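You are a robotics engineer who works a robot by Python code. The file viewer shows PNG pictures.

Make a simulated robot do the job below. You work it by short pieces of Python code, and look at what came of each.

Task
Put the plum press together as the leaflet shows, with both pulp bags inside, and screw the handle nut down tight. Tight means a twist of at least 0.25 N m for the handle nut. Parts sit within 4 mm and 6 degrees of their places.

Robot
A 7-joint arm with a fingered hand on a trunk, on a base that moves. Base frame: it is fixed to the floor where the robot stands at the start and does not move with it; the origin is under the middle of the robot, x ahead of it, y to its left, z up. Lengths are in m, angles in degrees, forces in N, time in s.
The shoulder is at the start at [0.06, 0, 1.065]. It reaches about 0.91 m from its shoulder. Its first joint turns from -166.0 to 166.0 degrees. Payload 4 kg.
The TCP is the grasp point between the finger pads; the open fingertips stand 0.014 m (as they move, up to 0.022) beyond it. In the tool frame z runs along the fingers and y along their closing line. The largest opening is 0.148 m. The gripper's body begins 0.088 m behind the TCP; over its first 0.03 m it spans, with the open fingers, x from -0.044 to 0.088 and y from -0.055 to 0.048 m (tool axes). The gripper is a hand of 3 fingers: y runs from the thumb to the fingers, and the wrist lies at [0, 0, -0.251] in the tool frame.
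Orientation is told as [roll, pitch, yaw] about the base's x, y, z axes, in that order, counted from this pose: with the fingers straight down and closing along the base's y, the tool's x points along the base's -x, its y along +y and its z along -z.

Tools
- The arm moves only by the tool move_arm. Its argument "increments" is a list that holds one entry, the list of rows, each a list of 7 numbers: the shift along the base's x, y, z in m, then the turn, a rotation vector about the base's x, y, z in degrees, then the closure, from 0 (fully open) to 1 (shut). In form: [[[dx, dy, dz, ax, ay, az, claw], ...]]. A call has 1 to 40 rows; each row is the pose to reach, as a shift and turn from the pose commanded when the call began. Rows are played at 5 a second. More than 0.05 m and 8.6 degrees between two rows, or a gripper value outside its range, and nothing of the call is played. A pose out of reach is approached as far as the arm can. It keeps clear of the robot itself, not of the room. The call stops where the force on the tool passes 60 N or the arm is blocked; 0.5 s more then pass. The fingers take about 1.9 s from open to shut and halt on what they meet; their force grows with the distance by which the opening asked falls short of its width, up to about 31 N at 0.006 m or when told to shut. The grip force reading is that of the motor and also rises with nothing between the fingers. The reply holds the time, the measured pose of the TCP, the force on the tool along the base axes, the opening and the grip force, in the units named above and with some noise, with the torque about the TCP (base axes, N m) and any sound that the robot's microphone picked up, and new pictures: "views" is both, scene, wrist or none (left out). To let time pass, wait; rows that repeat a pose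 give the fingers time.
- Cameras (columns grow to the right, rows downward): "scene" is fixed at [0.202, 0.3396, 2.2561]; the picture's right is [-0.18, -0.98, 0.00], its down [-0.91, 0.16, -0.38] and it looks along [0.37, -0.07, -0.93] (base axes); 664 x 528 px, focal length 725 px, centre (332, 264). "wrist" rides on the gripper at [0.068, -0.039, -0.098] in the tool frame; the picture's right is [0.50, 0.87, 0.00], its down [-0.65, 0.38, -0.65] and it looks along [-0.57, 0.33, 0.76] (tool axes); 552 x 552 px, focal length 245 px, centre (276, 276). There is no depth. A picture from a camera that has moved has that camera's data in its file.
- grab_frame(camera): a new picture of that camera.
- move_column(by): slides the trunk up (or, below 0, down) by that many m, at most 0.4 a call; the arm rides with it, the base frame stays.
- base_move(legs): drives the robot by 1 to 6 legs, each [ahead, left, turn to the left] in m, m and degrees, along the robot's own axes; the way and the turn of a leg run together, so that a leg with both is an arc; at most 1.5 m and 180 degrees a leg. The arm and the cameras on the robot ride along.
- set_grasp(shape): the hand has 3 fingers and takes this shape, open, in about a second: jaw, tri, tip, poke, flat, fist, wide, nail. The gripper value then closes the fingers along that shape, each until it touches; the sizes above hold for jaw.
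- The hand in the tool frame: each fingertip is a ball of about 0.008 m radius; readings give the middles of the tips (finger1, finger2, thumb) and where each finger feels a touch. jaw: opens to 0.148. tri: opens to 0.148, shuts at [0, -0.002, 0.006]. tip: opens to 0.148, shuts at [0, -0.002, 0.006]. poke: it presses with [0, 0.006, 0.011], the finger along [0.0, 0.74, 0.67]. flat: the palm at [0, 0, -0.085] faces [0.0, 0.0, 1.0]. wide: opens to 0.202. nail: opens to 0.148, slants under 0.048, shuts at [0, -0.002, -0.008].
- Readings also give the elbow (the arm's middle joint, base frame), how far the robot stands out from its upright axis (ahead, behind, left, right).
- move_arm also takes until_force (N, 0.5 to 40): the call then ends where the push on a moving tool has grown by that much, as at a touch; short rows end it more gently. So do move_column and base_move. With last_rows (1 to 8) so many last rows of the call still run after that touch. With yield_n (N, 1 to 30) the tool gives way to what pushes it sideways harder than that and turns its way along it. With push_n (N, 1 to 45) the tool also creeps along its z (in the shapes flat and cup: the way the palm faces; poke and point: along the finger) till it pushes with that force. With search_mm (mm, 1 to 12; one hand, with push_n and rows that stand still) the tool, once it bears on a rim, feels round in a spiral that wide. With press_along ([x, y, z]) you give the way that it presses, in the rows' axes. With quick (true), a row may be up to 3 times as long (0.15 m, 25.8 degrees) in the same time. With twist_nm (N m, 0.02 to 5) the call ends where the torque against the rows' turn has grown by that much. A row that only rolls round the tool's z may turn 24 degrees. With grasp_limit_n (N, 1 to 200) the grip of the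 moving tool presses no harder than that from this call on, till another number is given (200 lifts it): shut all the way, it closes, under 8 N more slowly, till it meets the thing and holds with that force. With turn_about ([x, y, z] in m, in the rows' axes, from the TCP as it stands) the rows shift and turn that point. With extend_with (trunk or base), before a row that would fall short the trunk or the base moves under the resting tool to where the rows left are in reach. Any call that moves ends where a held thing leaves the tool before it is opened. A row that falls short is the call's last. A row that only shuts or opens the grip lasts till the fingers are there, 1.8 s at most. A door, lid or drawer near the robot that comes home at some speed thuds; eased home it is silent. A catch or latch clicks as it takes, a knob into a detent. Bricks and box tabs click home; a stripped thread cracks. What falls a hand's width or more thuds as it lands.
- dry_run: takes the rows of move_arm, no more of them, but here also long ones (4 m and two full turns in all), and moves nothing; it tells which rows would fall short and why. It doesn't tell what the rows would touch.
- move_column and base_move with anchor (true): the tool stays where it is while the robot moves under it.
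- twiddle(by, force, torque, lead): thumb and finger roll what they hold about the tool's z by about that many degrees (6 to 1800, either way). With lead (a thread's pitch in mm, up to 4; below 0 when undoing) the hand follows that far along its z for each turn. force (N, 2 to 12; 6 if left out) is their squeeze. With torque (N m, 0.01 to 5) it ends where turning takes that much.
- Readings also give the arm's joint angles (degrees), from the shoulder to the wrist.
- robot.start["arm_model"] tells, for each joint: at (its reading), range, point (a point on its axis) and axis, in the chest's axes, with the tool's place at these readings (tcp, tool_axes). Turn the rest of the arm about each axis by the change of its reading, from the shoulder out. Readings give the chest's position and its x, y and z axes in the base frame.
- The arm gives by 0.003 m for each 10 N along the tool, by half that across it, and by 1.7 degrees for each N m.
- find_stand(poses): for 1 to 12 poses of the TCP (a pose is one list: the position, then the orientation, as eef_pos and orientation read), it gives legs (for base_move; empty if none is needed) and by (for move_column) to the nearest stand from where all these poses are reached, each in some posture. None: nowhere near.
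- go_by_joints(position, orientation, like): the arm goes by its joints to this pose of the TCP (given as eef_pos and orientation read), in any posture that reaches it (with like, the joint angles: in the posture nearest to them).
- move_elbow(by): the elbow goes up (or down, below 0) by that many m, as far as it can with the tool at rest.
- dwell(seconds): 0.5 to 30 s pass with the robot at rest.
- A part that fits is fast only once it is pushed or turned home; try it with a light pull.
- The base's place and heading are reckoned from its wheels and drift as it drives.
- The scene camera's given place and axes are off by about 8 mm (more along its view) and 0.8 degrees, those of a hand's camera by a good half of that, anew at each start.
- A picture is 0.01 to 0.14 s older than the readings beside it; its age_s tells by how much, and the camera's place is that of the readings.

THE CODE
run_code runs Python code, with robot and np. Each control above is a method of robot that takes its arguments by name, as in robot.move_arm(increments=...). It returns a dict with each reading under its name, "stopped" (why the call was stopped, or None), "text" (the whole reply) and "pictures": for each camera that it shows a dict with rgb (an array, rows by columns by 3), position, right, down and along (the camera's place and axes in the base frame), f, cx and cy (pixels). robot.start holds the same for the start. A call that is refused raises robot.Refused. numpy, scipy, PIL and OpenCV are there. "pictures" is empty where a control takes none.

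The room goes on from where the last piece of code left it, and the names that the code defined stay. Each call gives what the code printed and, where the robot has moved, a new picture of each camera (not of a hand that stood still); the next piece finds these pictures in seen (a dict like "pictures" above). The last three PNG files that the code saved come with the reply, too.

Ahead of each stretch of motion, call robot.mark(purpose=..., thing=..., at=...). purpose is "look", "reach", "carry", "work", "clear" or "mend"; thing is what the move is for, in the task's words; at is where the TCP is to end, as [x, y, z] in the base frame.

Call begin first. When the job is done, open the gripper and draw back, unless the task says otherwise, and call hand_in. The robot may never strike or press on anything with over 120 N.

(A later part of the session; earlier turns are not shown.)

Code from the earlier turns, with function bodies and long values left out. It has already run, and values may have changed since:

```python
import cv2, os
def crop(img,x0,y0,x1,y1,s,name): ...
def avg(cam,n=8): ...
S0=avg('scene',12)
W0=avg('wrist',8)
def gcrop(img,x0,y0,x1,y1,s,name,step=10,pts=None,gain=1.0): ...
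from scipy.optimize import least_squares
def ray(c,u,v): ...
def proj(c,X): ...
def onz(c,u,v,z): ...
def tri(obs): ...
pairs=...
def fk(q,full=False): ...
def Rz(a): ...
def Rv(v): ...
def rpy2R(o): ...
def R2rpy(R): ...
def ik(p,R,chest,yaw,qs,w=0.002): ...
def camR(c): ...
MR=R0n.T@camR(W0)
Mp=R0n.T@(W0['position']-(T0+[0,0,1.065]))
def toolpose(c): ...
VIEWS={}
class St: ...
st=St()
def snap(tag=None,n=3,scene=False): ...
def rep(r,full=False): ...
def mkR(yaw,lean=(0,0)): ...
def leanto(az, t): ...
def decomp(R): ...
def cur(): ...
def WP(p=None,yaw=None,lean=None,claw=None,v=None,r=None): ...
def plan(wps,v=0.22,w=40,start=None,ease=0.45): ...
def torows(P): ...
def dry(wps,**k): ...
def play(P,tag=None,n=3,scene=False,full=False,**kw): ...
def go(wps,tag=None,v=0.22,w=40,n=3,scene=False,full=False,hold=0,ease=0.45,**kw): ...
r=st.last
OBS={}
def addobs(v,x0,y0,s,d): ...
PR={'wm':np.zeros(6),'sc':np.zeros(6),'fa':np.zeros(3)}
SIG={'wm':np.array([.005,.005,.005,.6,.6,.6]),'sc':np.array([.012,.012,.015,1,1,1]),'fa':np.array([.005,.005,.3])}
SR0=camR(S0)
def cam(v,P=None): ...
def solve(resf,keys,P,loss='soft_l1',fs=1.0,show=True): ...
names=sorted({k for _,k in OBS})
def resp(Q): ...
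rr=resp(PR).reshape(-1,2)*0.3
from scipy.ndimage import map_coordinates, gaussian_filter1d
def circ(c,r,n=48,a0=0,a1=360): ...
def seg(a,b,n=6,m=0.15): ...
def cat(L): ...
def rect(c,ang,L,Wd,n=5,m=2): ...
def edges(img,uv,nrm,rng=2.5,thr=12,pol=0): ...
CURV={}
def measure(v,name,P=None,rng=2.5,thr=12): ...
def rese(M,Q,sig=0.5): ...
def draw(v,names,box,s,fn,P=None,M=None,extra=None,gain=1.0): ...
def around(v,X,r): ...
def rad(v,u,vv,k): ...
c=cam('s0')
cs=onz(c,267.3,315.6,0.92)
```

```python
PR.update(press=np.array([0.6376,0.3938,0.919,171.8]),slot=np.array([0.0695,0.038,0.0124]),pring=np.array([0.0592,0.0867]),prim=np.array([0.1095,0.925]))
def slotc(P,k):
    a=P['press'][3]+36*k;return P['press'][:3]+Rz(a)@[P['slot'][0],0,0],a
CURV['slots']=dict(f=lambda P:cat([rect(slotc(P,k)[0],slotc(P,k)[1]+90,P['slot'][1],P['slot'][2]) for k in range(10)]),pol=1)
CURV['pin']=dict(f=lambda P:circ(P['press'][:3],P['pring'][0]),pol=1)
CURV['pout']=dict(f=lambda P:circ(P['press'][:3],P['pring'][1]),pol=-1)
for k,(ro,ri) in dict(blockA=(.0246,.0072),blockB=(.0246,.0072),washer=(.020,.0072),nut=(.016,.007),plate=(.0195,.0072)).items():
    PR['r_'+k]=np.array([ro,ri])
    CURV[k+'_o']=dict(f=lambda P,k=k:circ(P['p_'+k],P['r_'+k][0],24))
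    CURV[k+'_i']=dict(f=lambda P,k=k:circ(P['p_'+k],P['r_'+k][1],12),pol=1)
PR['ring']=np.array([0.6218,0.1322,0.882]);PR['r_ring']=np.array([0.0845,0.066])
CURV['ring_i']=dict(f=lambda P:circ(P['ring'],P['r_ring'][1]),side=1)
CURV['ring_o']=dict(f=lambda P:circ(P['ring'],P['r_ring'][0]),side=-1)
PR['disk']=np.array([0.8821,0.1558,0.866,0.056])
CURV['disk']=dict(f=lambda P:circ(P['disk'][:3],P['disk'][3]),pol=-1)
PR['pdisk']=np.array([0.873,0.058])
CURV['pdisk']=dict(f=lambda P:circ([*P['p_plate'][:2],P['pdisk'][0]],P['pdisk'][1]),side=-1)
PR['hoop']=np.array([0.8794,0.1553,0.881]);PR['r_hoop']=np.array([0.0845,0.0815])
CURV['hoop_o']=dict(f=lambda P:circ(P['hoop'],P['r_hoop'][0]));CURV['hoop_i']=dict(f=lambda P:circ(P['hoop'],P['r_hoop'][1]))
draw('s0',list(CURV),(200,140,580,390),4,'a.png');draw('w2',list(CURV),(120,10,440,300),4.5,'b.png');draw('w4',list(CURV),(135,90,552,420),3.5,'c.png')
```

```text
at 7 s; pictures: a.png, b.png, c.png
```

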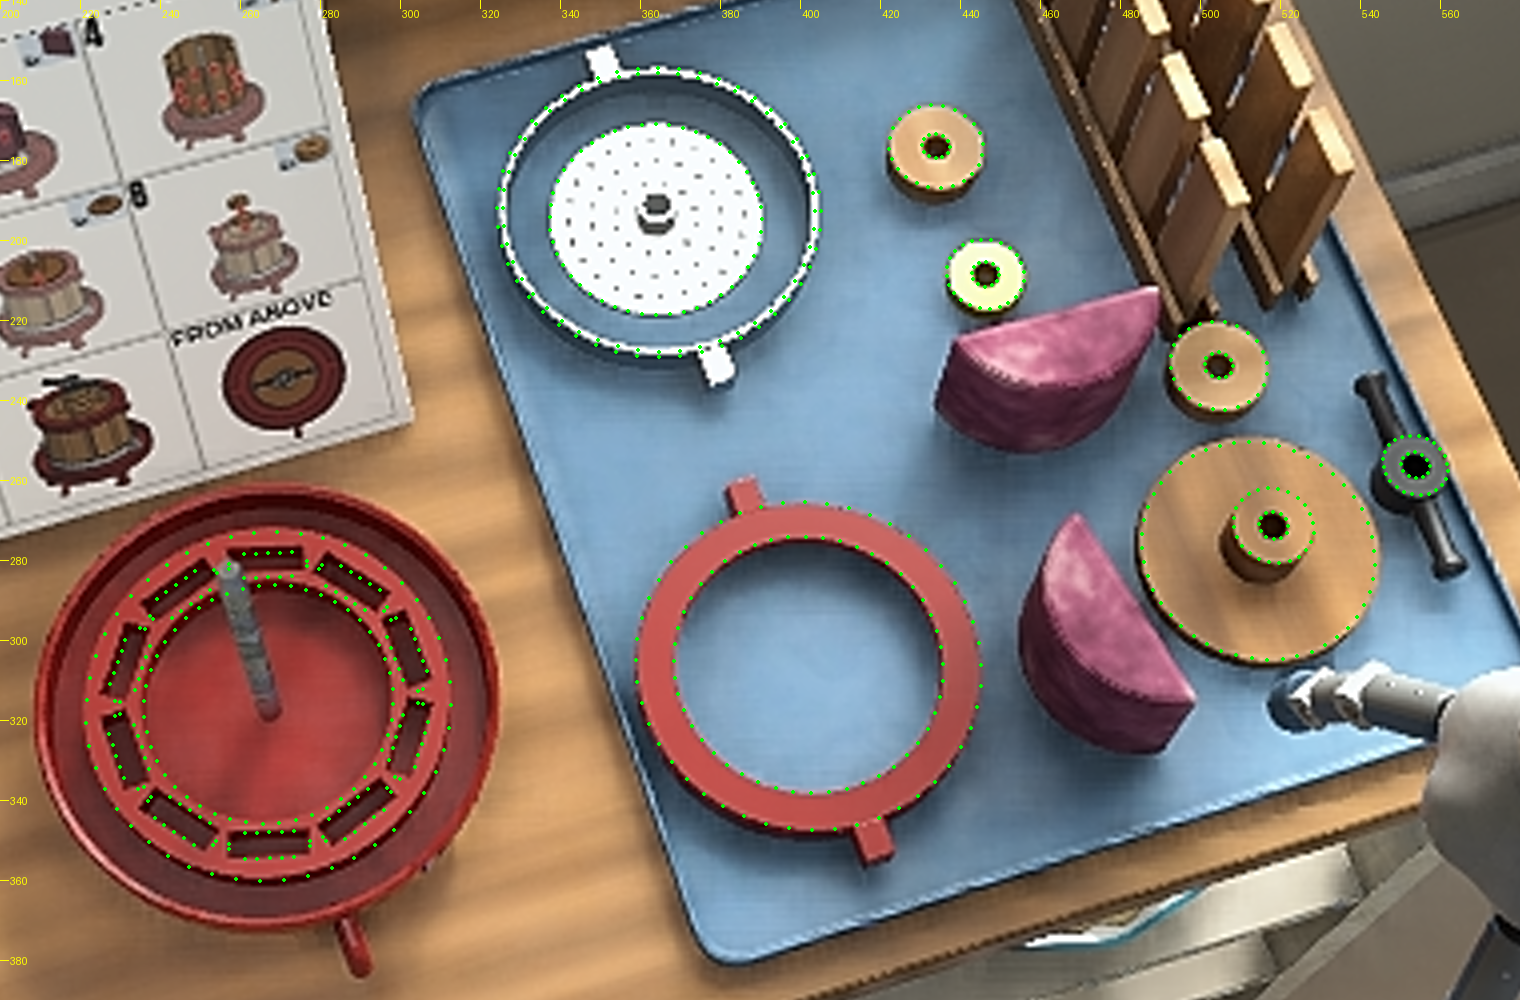

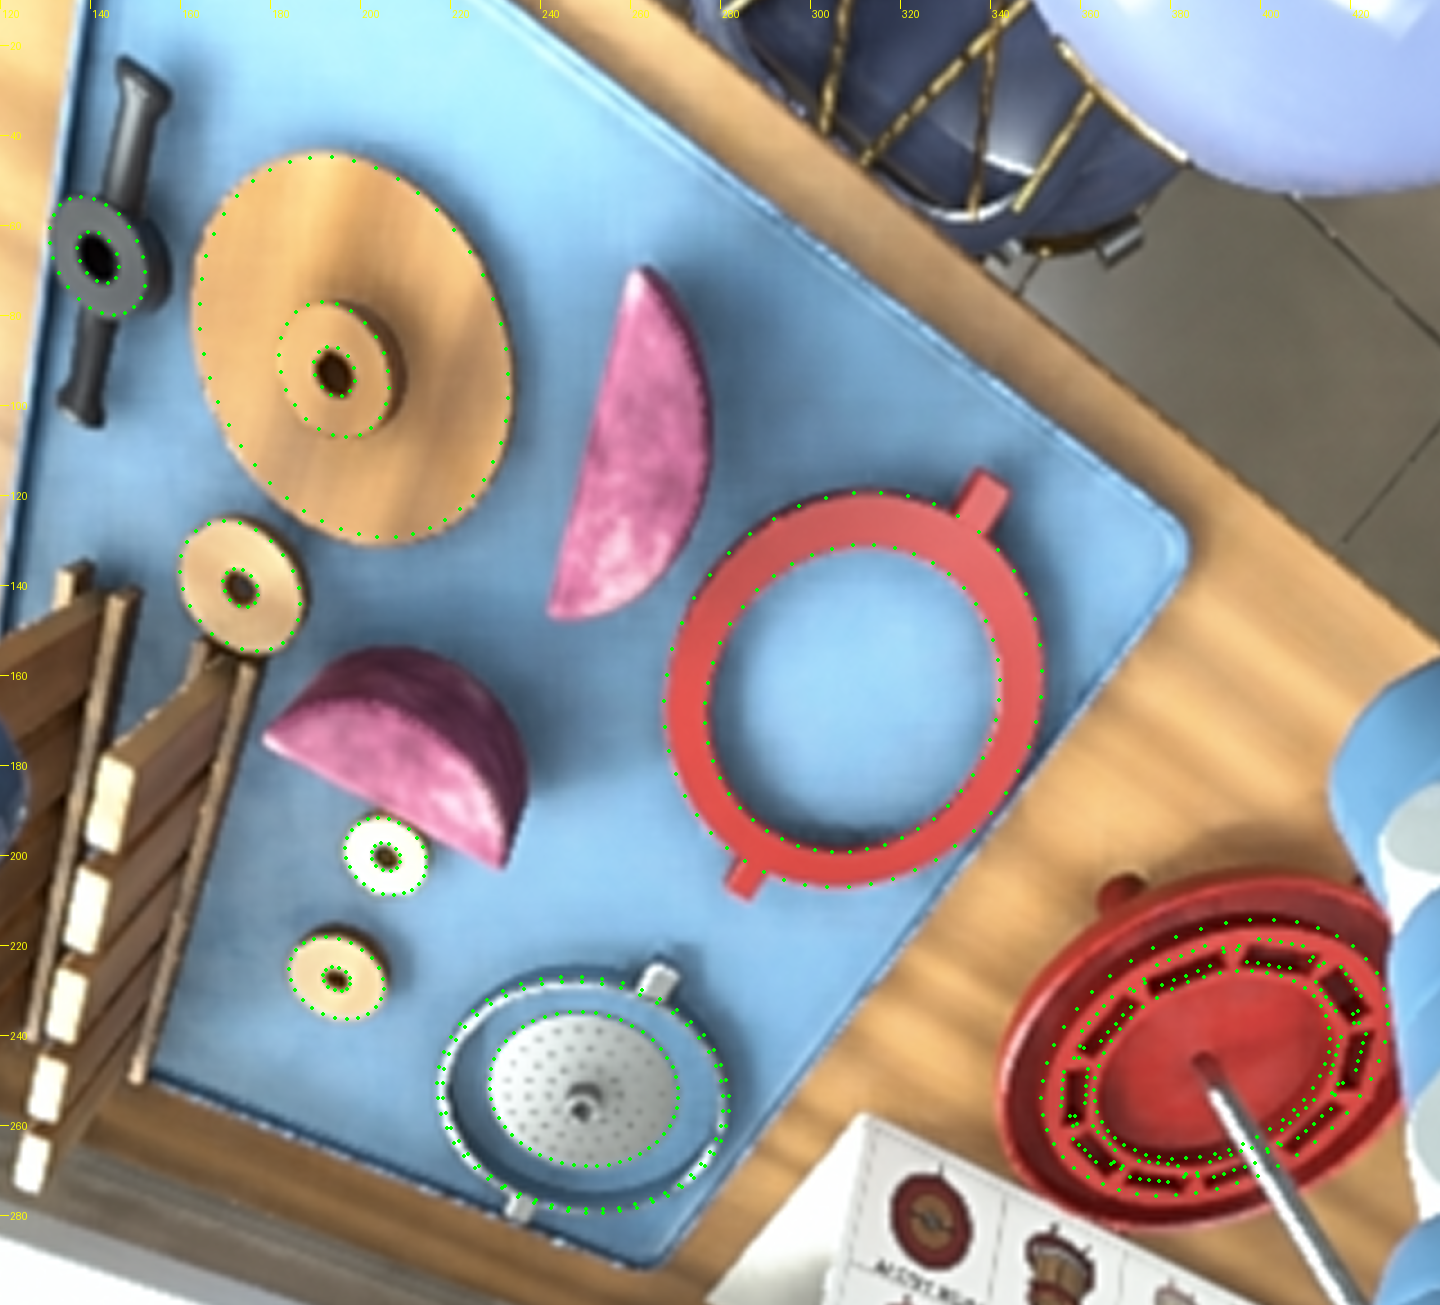

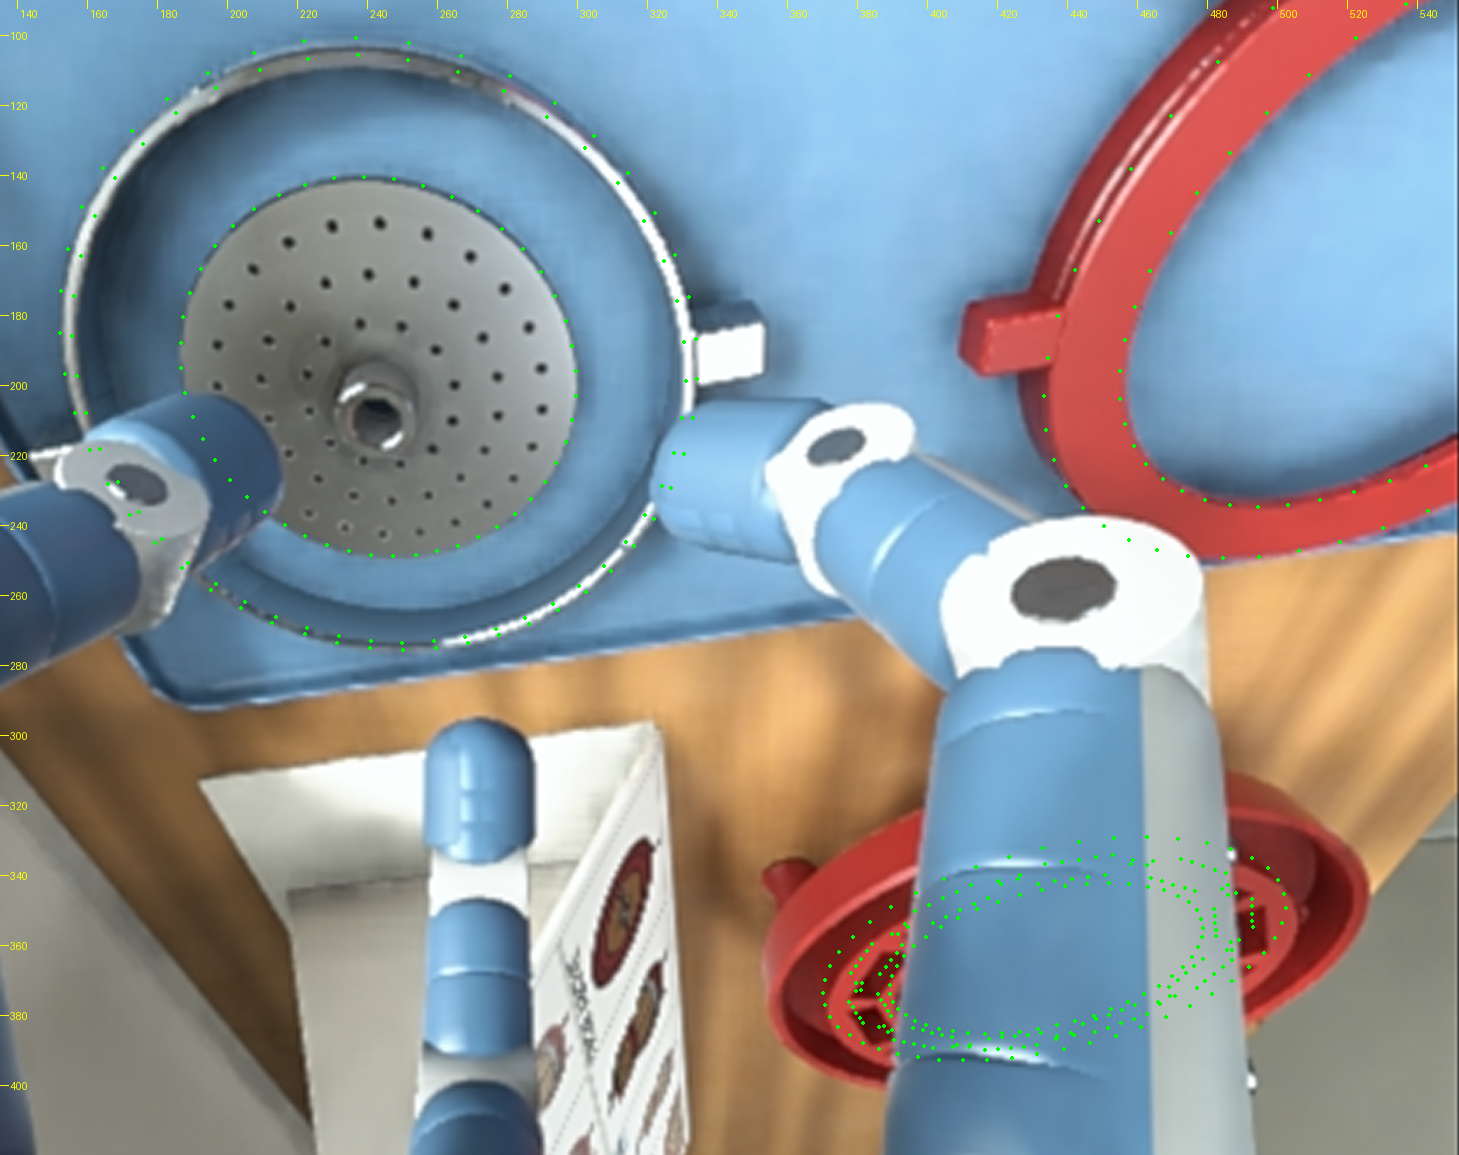

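```python
def toolcam(P=None):
    return cam(dict(kind='w',tR=np.eye(3),tp=np.zeros(3)),P)
def onplane(c,u,v,n,d):
    o,r=ray(c,u,v);return o+r*(d-o@n)/(r@n)
tc=toolcam()
e1=np.array([.866,.5,0]);n1=np.array([.5,-.866,0]);et=np.array([0,-1.,0]);nt=np.array([1.,0,0])
data={0:((476,257),(454,189),(67,255),(83,189.5),0.082),0.3:((481.5,257.7),(424.2,201.2),(46.5,257),(128,209),0.061),0.55:((438.7,258.3),(373.7,217.3),(82,257),(174,228.3),0.0385)}
for k,(a,b,c_,d,rt) in data.items():
    A=onplane(tc,*a,n1,.0095);B=onplane(tc,*b,n1,.008);C=onplane(tc,*c_,nt,.0095);D=onplane(tc,*d,nt,.008)
    print(k,'f1',np.array([A@e1,A[2],B@e1,B[2]]),np.linalg.norm(A-B),np.hypot(B@e1-rt,B[2]-.0056),'th',np.array([C@et,C[2],D@et,D[2]]),np.linalg.norm(C-D),np.hypot(D@et-rt,D[2]-.0056))
print(onplane(tc,440,452,n1,.0095)@e1,onplane(tc,440,452,n1,.0095)[2])
for v in('w0','w3','w4'):
    T=VIEWS[v].get('tips',np.array(robot.start['fingertips']));print(v,proj(tc,T).round(1).tolist(),245*.008/((T-tc['position'])@tc['along']))
def drawtips(v,fn,box=(0,140,552,400),s=2.8):
    T=VIEWS[v].get('tips',np.array(robot.start['fingertips']));pts=[]
    for t in T:
        d=t-tc['position'];d/=np.linalg.norm(d);a=np.cross(d,[0,0,1]);a/=np.linalg.norm(a);b=np.cross(d,a)
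        pts+=[t+.008*(a*np.cos(x)+b*np.sin(x)) for x in np.linspace(0,6.28,24)]
    gcrop(VIEWS[v]['rgb'],*box,s,fn,step=20,pts=proj(toolcam(),np.array(pts)))
drawtips('w2','a.png');drawtips('w4','b.png',(130,180,420,360),5)
```

```text
0 f1 [ 0.067  -0.047   0.0789 -0.0123] 0.03673659689628756 0.01814850883806559 th [ 0.0687 -0.0472  0.0816 -0.0157] 0.03403218991298976 0.02134043980963125
0.3 f1 [ 0.0679 -0.0479  0.0691 -0.0116] 0.03632195779652049 0.019029672714026297 th [ 0.0716 -0.05    0.0669 -0.0156] 0.034767403367681554 0.022017644201334226
0.55 f1 [ 0.0599 -0.0428  0.0515 -0.0073] 0.03653918875994113 0.01827281741240492 th [ 0.0657 -0.0461  0.0503 -0.0151] 0.03470764043462335 0.023771108716478417
0.039730917302156325 -0.08687095910102505
w0 [[439.2, 185.6], [276.4, 347.8], [110.5, 184.3]] [18.614  10.5176 18.6618]
w3 [[389.6, 208.2], [275.4, 330.3], [160.2, 207.1]] [17.5441 11.4299 17.4046]
w4 [[343.1, 230.1], [276.5, 308.8], [203.9, 228.8]] [16.4092 12.4756 16.4287]
at 7 s; pictures: a.png, b.png
```

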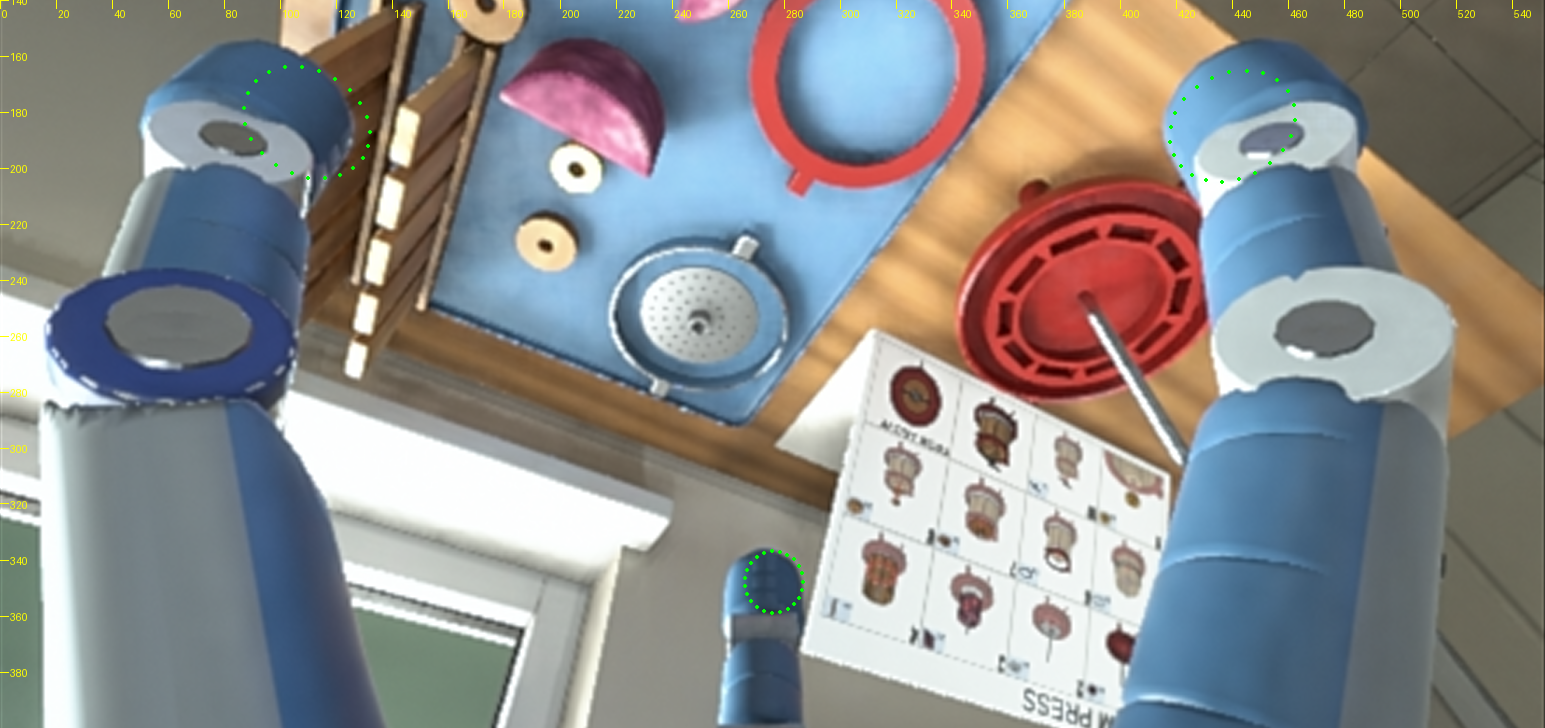

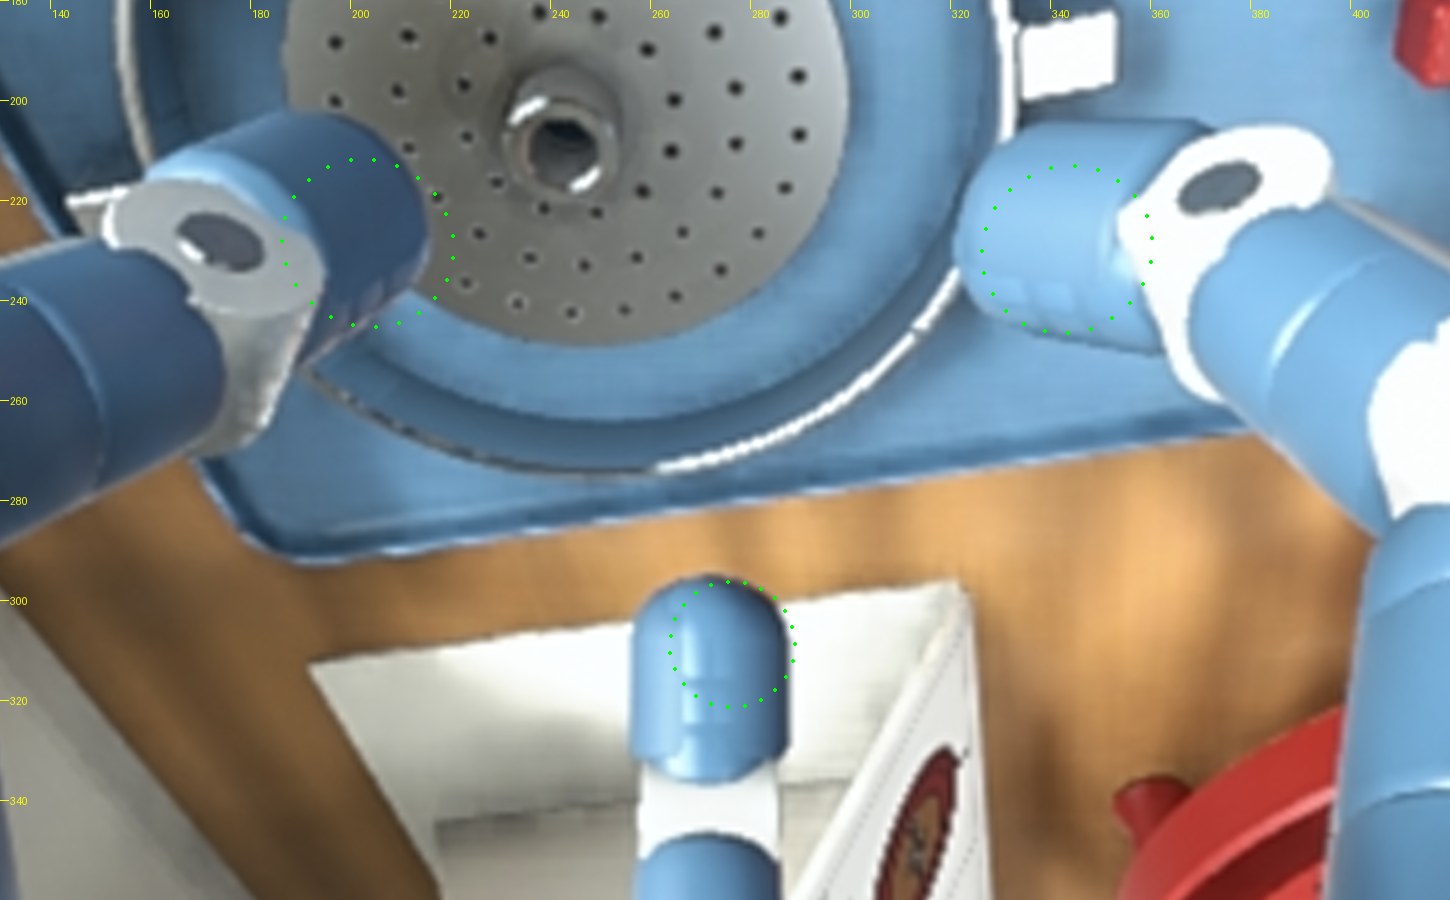

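```python
FD=np.array([[.866025,.5,0],[-.866025,.5,0],[0,-1,0]])
def fjoints(rt,zt=0.0056):
    r2=np.interp(rt,[.008,.0385,.061,.082,.11],[.047,.062,.069,.068,.075]);z2=np.interp(rt,[.008,.0385,.061,.082,.11],[-.038,-.044,-.048,-.047,-.054])
    r3=rt+np.interp(rt,[.008,.0385,.061,.082,.11],[.0155,.0125,.007,-.002,-.012]);z3=zt+np.interp(rt,[.008,.0385,.061,.082,.11],[-.0135,-.017,-.019,-.0195,-.017])
    return np.array([[.036,-.088],[r2,z2],[r3,z3],[rt,zt]])
def handpts(tips,n=8):
    out=[];rr=[]
    for e,t in zip(FD,tips):
        J=fjoints(t@e,t[2]);J3=J[:,:1]*e+J[:,1:]*np.array([0,0,1.])
        for i,r in enumerate((.0115,.0105,.009)):
            for s in np.linspace(0,1,n): out.append(J3[i]*(1-s)+J3[i+1]*s);rr.append(r)
    return np.array(out),np.array(rr)
def handmask(tips,pad=0.004):
    tc=toolcam();X,rr=handpts(tips,14);m=np.zeros((552,552),np.uint8)
    for x,r in zip(X,rr):
        d=x-tc['position'];d/=np.linalg.norm(d);a=np.cross(d,[0,0,1]);a/=np.linalg.norm(a);b=np.cross(d,a)
        c=np.array([x+(r+pad)*(a*np.cos(t)+b*np.sin(t)) for t in np.linspace(0,6.28,16)])
        cv2.fillConvexPoly(m,proj(tc,c).round().astype(np.int32),1)
    m[445:]=1;return m>0
W0['tips']=np.array(robot.start['fingertips'])
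FOBS=[]
for v in('w0','w2','w3','w4'):
    rt=np.mean([t@e for t,e in zip(VIEWS[v]['tips'],FD)]);J=fjoints(rt);J3=J[:,:1]*FD[1]+J[:,1:]*np.array([0,0,1.])
    for X in (J3[3]*.6+J3[2]*.4,J3[2]*.5+J3[1]*.5,J3[1]*.75+J3[0]*.25):
        u=proj(tc,X);wd=245*.0095/((X-tc['position'])@tc['along'])
        e,ok=edges(VIEWS[v]['rgb'],np.array([[272-wd,u[1]],[272+wd,u[1]]]),np.array([[-1.,0],[1,0]]),3.5,8)
        print(v,u.round(1),e[:,0].round(1),e[:,0].mean().round(2),ok,((e[1,0]-e[0,0])/2/wd*.0095).round(4))
        if ok.all():FOBS.append((X,e[:,0].mean()))
for v in VIEWS:
    if VIEWS[v]['kind']=='w':VIEWS[v]['mask']=handmask(VIEWS[v]['tips'])
def resf(Q):
    t=toolcam(Q);return np.array([(proj(t,X)[0]-u)/0.5 for X,u in FOBS])
def nospin(v,X,c,P):
    a=proj(c,[*P['press'][:2],0.905]);b=proj(c,[*P['press'][:2],1.103]);u=proj(c,X)
    s=np.clip((u-a)@(b-a)/((b-a)@(b-a)),0,1);wd=c['f']*.007/np.linalg.norm(c['position']-[*P['press'][:2],1.0])+2
    return np.linalg.norm(u-a-s[:,None]*(b-a),axis=1)>wd
for k in('slots','pin','pout'):CURV[k]['vis']=nospin
rnd=lambda *k:[a+b for a in k for b in('_o','_i')]
PRS=['slots','pin','pout']
USE={'s0':PRS+rnd('blockA','blockB','washer','nut','plate')+['ring_i','ring_o','disk','pdisk'],
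'w0':PRS+rnd('blockA','blockB','nut','plate')+['ring_i','ring_o','disk','pdisk'],
'w1':PRS+rnd('blockA','blockB','nut','plate')+['ring_i','ring_o','disk','pdisk'],
'w2':PRS+rnd('blockA','blockB','washer','nut','plate')+['ring_i','ring_o','disk','pdisk'],
'w3':PRS+rnd('blockB','washer')+['ring_i','ring_o','disk'],'w4':['ring_i','ring_o','disk']}
KEYS=['wm','sc','fa']+['p_'+k for k in names]+['press','slot','pring','ring','r_ring','disk','pdisk']+['r_'+k for k in('blockA','blockB','washer','nut','plate')]
def fitall(its=2,show=True,rng=2.0):
    global MEAS
    for it in range(its):
        MEAS=[measure(v,n,rng=rng) for v in USE for n in USE[v]];MEAS=[m for m in MEAS if m['ok'].any()]
        s=solve(lambda Q:np.r_[resp(Q),resf(Q),rese(MEAS,Q,0.7)],KEYS,PR,show=show and it==its-1)
    print({(m['v'],m['name']):round(float(np.median(np.abs(rese([m],PR,1)))),2) for m in MEAS if np.median(np.abs(rese([m],PR,1)))>0.4})
fitall(3)
```

```text
w0 [275.7 356. ] [258.2 286.5] 272.34 [ True  True] 0.0103
w0 [275.6 390.5] [257.3 286.2] 271.75 [ True  True] 0.0091
w0 [275.4 431.5] [251.3 290.5] 270.89 [ True  True] 0.0099
w2 [275.7 356. ] [258.3 286.5] 272.4 [ True  True] 0.0103
w2 [275.6 390.5] [257.3 286.3] 271.79 [ True  True] 0.0091
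w2 [275.4 431.5] [251.3 289.7] 270.5 [ True  True] 0.0097
w3 [275.7 341.7] [257.2 287.5] 272.38 [ True  True] 0.0104
w3 [275.6 386.7] [258.8 286.3] 272.55 [ True  True] 0.0084
w3 [275.4 433.6] [252.8 290.5] 271.61 [ True  True] 0.0095
w4 [275.6 322.6] [255.8 287.8] 271.78 [ True  True] 0.0102
w4 [275.6 372.6] [256.7 286.7] 271.67 [ True  True] 0.0088
w4 [275.4 423.5] [251.6 290.9] 271.23 [ True  True] 0.0098
wm [ 0.0063  0.0014 -0.0047  0.1605 -0.6405  0.3257] +- [0.0014 0.0004 0.0076 0.0413 0.122  0.1563]
sc [ 0.0041  0.0056 -0.0205 -0.4426  0.0412  0.8033] +- [0.0029 0.0034 0.0079 0.1163 0.1372 0.1865]
fa [ 0.0008  0.0013 -0.0274] +- [0.0005 0.0008 0.0458]
p_blockA [ 0.7341 -0.1087  0.8873] +- [0.0014 0.0012 0.0077]
p_blockB [0.884  0.0021 0.8864] +- [0.001  0.0014 0.0076]
p_hoopear_f [0.9685 0.1631 0.8853] +- [0.0011 0.0016 0.0077]
p_hoopear_n [0.7845 0.1413 0.8838] +- [0.0005 0.001  0.0076]
p_nut [ 0.6596 -0.1871  0.8956] +- [0.0017 0.0011 0.0077]
p_plate [ 0.6373 -0.1032  0.911 ] +- [0.0014 0.0009 0.0077]
p_ringear_f [0.7112 0.1426 0.8856] +- [0.0006 0.0008 0.0076]
p_ringear_n [0.5274 0.1205 0.884 ] +- [0.0009 0.0007 0.0077]
p_spin_bot [0.6376 0.3928 0.9116] +- [0.0006 0.0008 0.0077]
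p_spin_top [0.6373 0.3926 1.104 ] +- [0.0008 0.0009 0.0076]
p_stL0 [ 0.7852 -0.1     1.0042] +- [0.0017 0.0013 0.0077]
p_stL1 [ 0.8342 -0.0943  1.0041] +- [0.0017 0.0014 0.0077]
p_stL2 [ 0.8831 -0.0884  1.0038] +- [0.0017 0.0015 0.0077]
p_stL3 [ 0.932  -0.0825  1.0037] +- [0.0017 0.0017 0.0077]
p_stL4 [ 0.9806 -0.0764  1.004 ] +- [0.0017 0.0018 0.0077]
p_stR0 [ 0.7913 -0.1538  1.0053] +- [0.0019 0.0015 0.0077]
p_stR1 [ 0.8412 -0.1486  1.0039] +- [0.0018 0.0016 0.0077]
p_strainer [0.8793 0.1527 0.8856] +- [0.0005 0.0013 0.0076]
p_washer [ 0.8096 -0.0068  0.8805] +- [0.0011 0.0013 0.0078]
press [  0.638    0.3931   0.9282 171.6888] +- [0.0004 0.0005 0.0076 0.2235]
slot [0.0702 0.0369 0.0118] +- [0.0001 0.0003 0.0002]
pring [0.0591 0.0865] +- [0.0002 0.0002]
ring [0.6191 0.1319 0.8863] +- [0.0007 0.0007 0.0076]
r_ring [0.0835 0.0654] +- [0.0002 0.0002]
disk [0.8792 0.1526 0.8721 0.0552] +- [0.0004 0.0012 0.0076 0.0002]
pdisk [0.8824 0.0592] +- [0.0077 0.0003]
r_blockA [0.0248 0.0064] +- [0.0002 0.0002]
r_blockB [0.0248 0.0063] +- [0.0002 0.0002]
r_washer [0.0195 0.0067] +- [0.0002 0.0002]
r_nut [0.0165 0.0062] +- [0.0002 0.0002]
r_plate [0.0194 0.0064] +- [0.0002 0.0002]
{('w2', 'washer_i'): 0.41}
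at 7 s; pictures: none, as the robot has not moved
```

```python
robot.mark(purpose='reach',thing='strainer plate',at=[0.879,0.153,0.882])
go([WP([0.8793,0.1527,0.95],68,(0,0),0.68),WP([0.8793,0.1527,0.91],70,None,0.72,v=0.1)],'w5',n=5,scene=True,full=True)
VIEWS['w5']['mask']=handmask(VIEWS['w5']['tips'])
draw('w5',['disk','hoop_o','hoop_i','ring_o'],(60,40,500,420),3.2,'a.png',extra=circ(PR['p_strainer'],0.0105,24)[0])
```

```text
clock: 9.1
eef_pos: [0.8777, 0.1539, 0.9094]
orientation: [0.1, -0.2, 70.1]
wrist_force: [-0.6, -0.1, -1.1]
torque: [0.0, -0.02, -0.02]
opening: 0.0392
grip_force: 0.1
shape: jaw
fingertips: [[0.0204, 0.012, 0.0059], [-0.0206, 0.0117, 0.0048], [0.0006, -0.0274, 0.0049]]
joint angles: [-2.5, 64.3, 8.2, 48.1, -7.8, 68.0, -144.2]
elbow: [0.5733, 0.0727, 1.2497]
joints allow a turn about the tool's z of: [340.0, -30.0]
trunk travel left (down, up): [-0.57, 0.02]
robot x, y, heading: [0.2049, 0.0058, 7.1]
stands out: [0.755, 0.341, 0.334, 0.277]
chest position: [0.2025, 0.0057, 1.135]
chest axes: [[0.9927, 0.1209, -0.0001], [-0.1209, 0.9927, -0.0001], [0.0001, 0.0001, 1.0]]
at [ 0.8787  0.1539  0.9105 70.106   0.102   0.0759  0.72  ] err mm [-0.6  1.2  0.5] deg [0.11 0.1  0.08]
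at 9 s; pictures: scene, wrist, a.png
```

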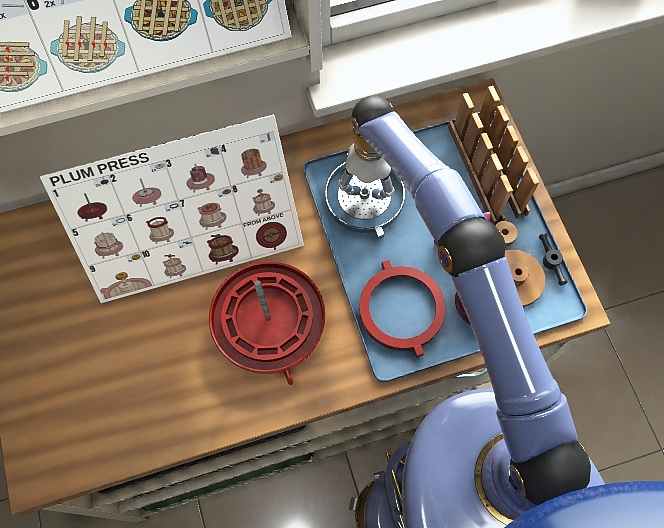

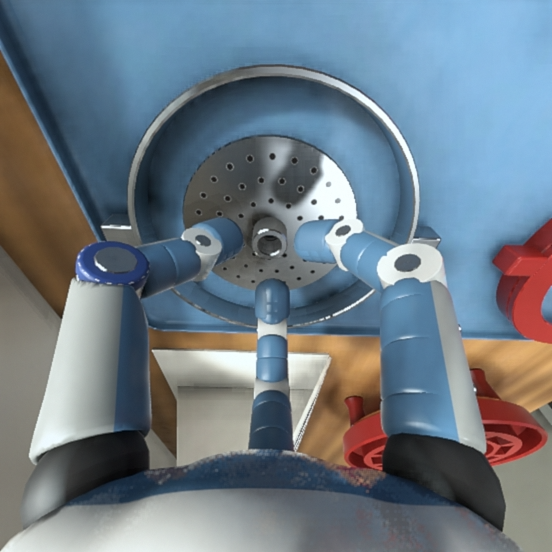

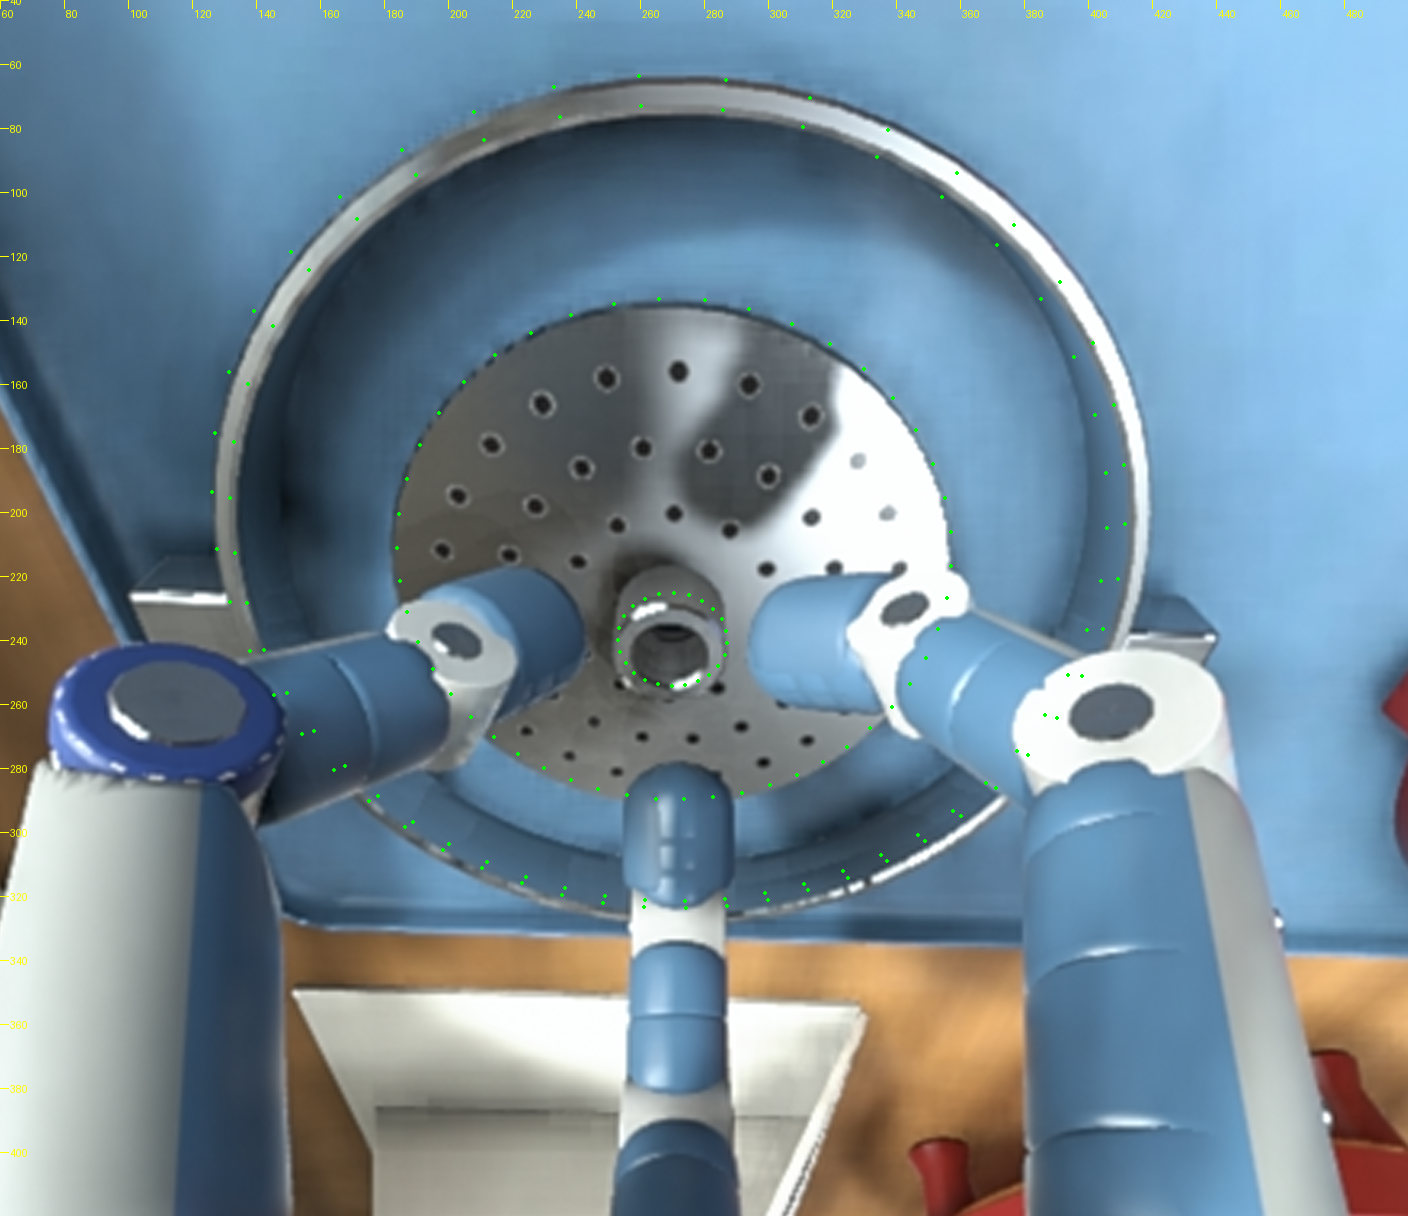

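```python
PR['hoop']=np.array([0.8765,0.1522,0.885]);PR['r_hoop']=np.array([0.0825,0.0795]);PR['hoopb']=np.array([0.869])
CURV['hoop_b']=dict(f=lambda P:circ([*P['hoop'][:2],P['hoopb'][0]],P['r_hoop'][1]),side=-1)
CURV['hoop_o']['side']=None
OBS[('w5','strainer')]=(268.9,242.8)
USE['w5']=['disk']
fitall(2,False,3)
for it in range(3):
    M=[measure(v,n,rng=2.5 if it else 3.5) for v in('w3','w4','w5') for n in('hoop_o','hoop_i','hoop_b')]
    solve(lambda Q:rese(M,Q),['hoop','r_hoop','hoopb'],PR,show=it==2)
for k in('wm','sc','disk','p_strainer','press','p_spin_top','p_spin_bot'):print(k,PR[k])
draw('w5',['disk','hoop_o','hoop_i','hoop_b'],(90,50,460,340),4,'a.png',extra=circ(PR['p_strainer'],0.0105,24)[0])
```

```text
{('w4', 'ring_o'): 0.74, ('w4', 'disk'): 0.59, ('w5', 'disk'): 0.51}
hoop [0.8776 0.1543 0.8934] +- [0.0001 0.0002 0.0003]
r_hoop [0.0823 0.0816] +- [0.0001 0.0002]
hoopb [0.8632] +- [0.0007]
wm [ 0.0051  0.002  -0.0337  0.161  -0.4943  0.0541]
sc [ 0.003   0.0052  0.0072 -0.3923 -0.0273  0.5055]
disk [0.8793 0.1546 0.9021 0.0551]
p_strainer [0.8795 0.1549 0.9156]
press [  0.6372   0.3936   0.9573 171.9759]
p_spin_top [0.6363 0.3933 1.1329]
p_spin_bot [0.6368 0.3933 0.9406]
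at 9 s; pictures: a.png
```

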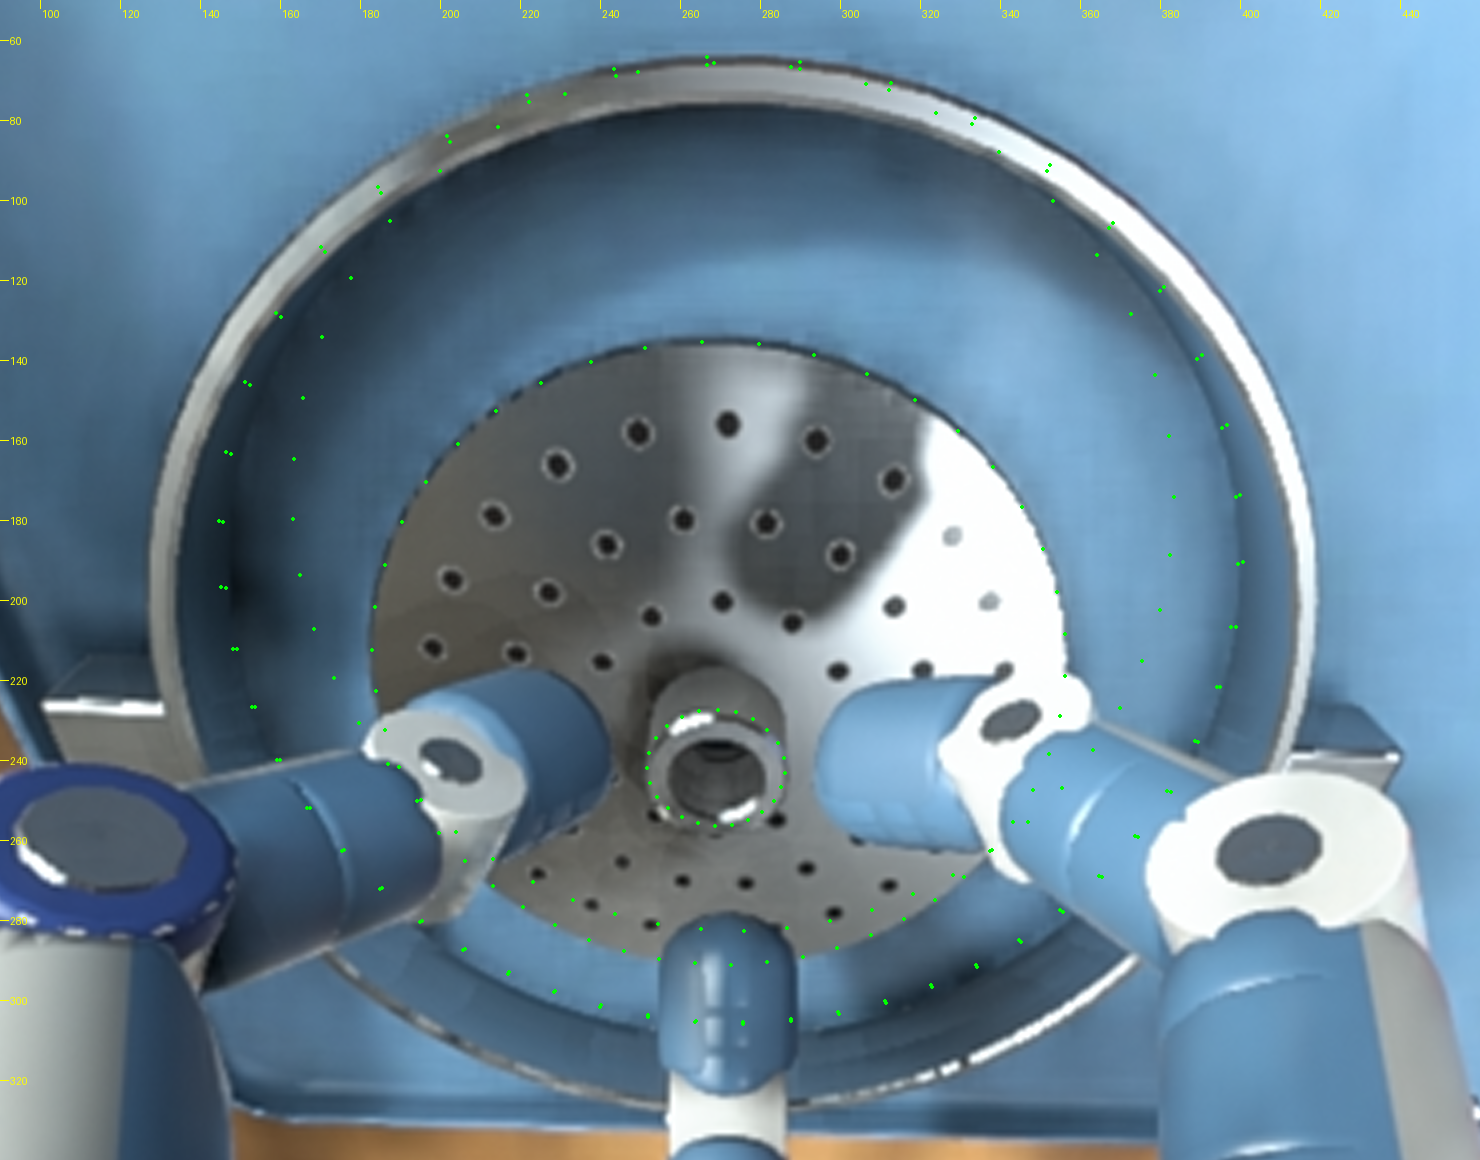

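```python
r=go([WP([0.8795,0.1548,0.895],70,(0,0),0.72,v=0.05,r=0),WP([0.8795,0.1548,0.872],v=0.008)],'w6',n=5,full=True,until_force=3,ease=0.2)
```

```text
clock: 12.1
eef_pos: [0.8803, 0.1553, 0.8832]
orientation: [0.1, -0.2, 70.1]
wrist_force: [-0.2, 0.2, 0.1]
torque: [0.0, 0.0, -0.02]
opening: 0.0411
grip_force: 0.1
shape: jaw
fingertips: [[0.0247, 0.0142, 0.0061], [-0.0252, 0.0135, 0.0062], [0.0002, -0.0287, 0.0065]]
touch: [-, [-0.0238, 0.0135, 0.0152], -]
joint angles: [-2.6, 67.1, 8.2, 47.3, -8.1, 66.0, -144.0]
elbow: [0.581, 0.074, 1.2339]
joints allow a turn about the tool's z of: [340.0, -30.0]
trunk travel left (down, up): [-0.57, 0.02]
robot x, y, heading: [0.2049, 0.0058, 7.1]
stands out: [0.757, 0.341, 0.334, 0.277]
chest position: [0.2025, 0.0057, 1.135]
chest axes: [[0.9927, 0.1209, -0.0001], [-0.1209, 0.9927, -0.0001], [0.0001, 0.0001, 1.0]]
stopped in row 12: the force on the tool changed by as much as was asked; the commanded pose now lies on the row's line, as far along as the tool got
at [ 0.8792  0.1555  0.8831 70.1117  0.1879  0.0533  0.72  ] err mm [-0.3  0.7 11.1] deg [0.11 0.19 0.05]
at 12 s; pictures: scene, wrist
```

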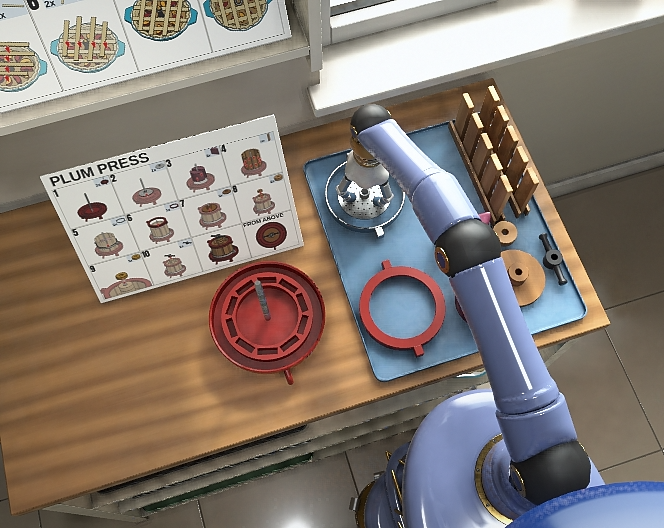

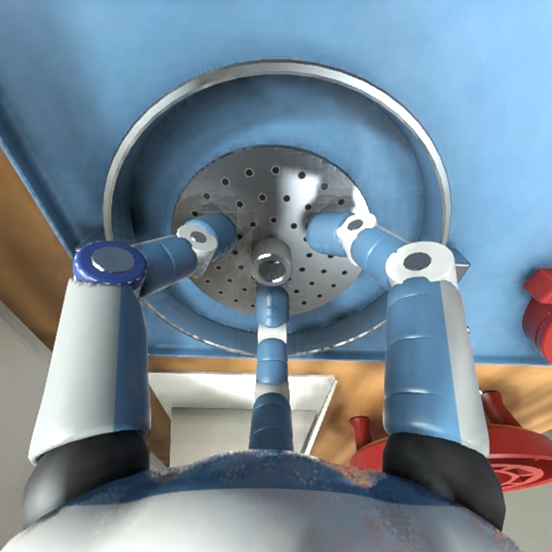

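```python
def grip(claw,dp=(0,0,0),n=1,tag=None,full=True,nf=3,scene=False,**kw):
    rows=[[*map(float,dp),0,0,0,float(st.claw)]] if np.any(dp) else []
    rows+=[[*map(float,dp),0,0,0,float(claw)]]*n
    r=robot.move_arm(increments=[rows],**kw);st.claw=claw;rep(r);print('tips',r['fingertips'],'touch',r.get('touch'));snap(tag,nf,scene);print('at',cur());return r
r=grip(1.0,(0,0,0.0015),n=2,tag='w7',grasp_limit_n=15)
```

```text
{'clock': 14.0, 'stopped': None, 'wrist_force': [0.7, -0.6, 0.7], 'torque': [0.05, -0.01, 0.02], 'opening': 0.0163, 'grip_force': 10.4, 'joint angles': [-2.6, 67.1, 8.2, 47.0, -8.1, 66.3, -144.0]}
  | mean force: [-0.01, -0.19, -0.04]
  | touch: [[0.0105, 0.0044, 0.0056], [-0.0098, 0.0058, 0.0059], [0.0009, -0.0097, 0.0066]]
  | joints allow a turn about the tool's z of: [340.0, -30.0]
tips [[0.0134, 0.0091, 0.0066], [-0.015, 0.0094, 0.006], [-0.0001, -0.014, 0.0062]] touch [[0.0105, 0.0044, 0.0056], [-0.0098, 0.0058, 0.0059], [0.0009, -0.0097, 0.0066]]
at [ 0.8799  0.1563  0.8841 70.1067  0.0897  0.0054  1.    ]
at 14 s; pictures: scene, wrist
```

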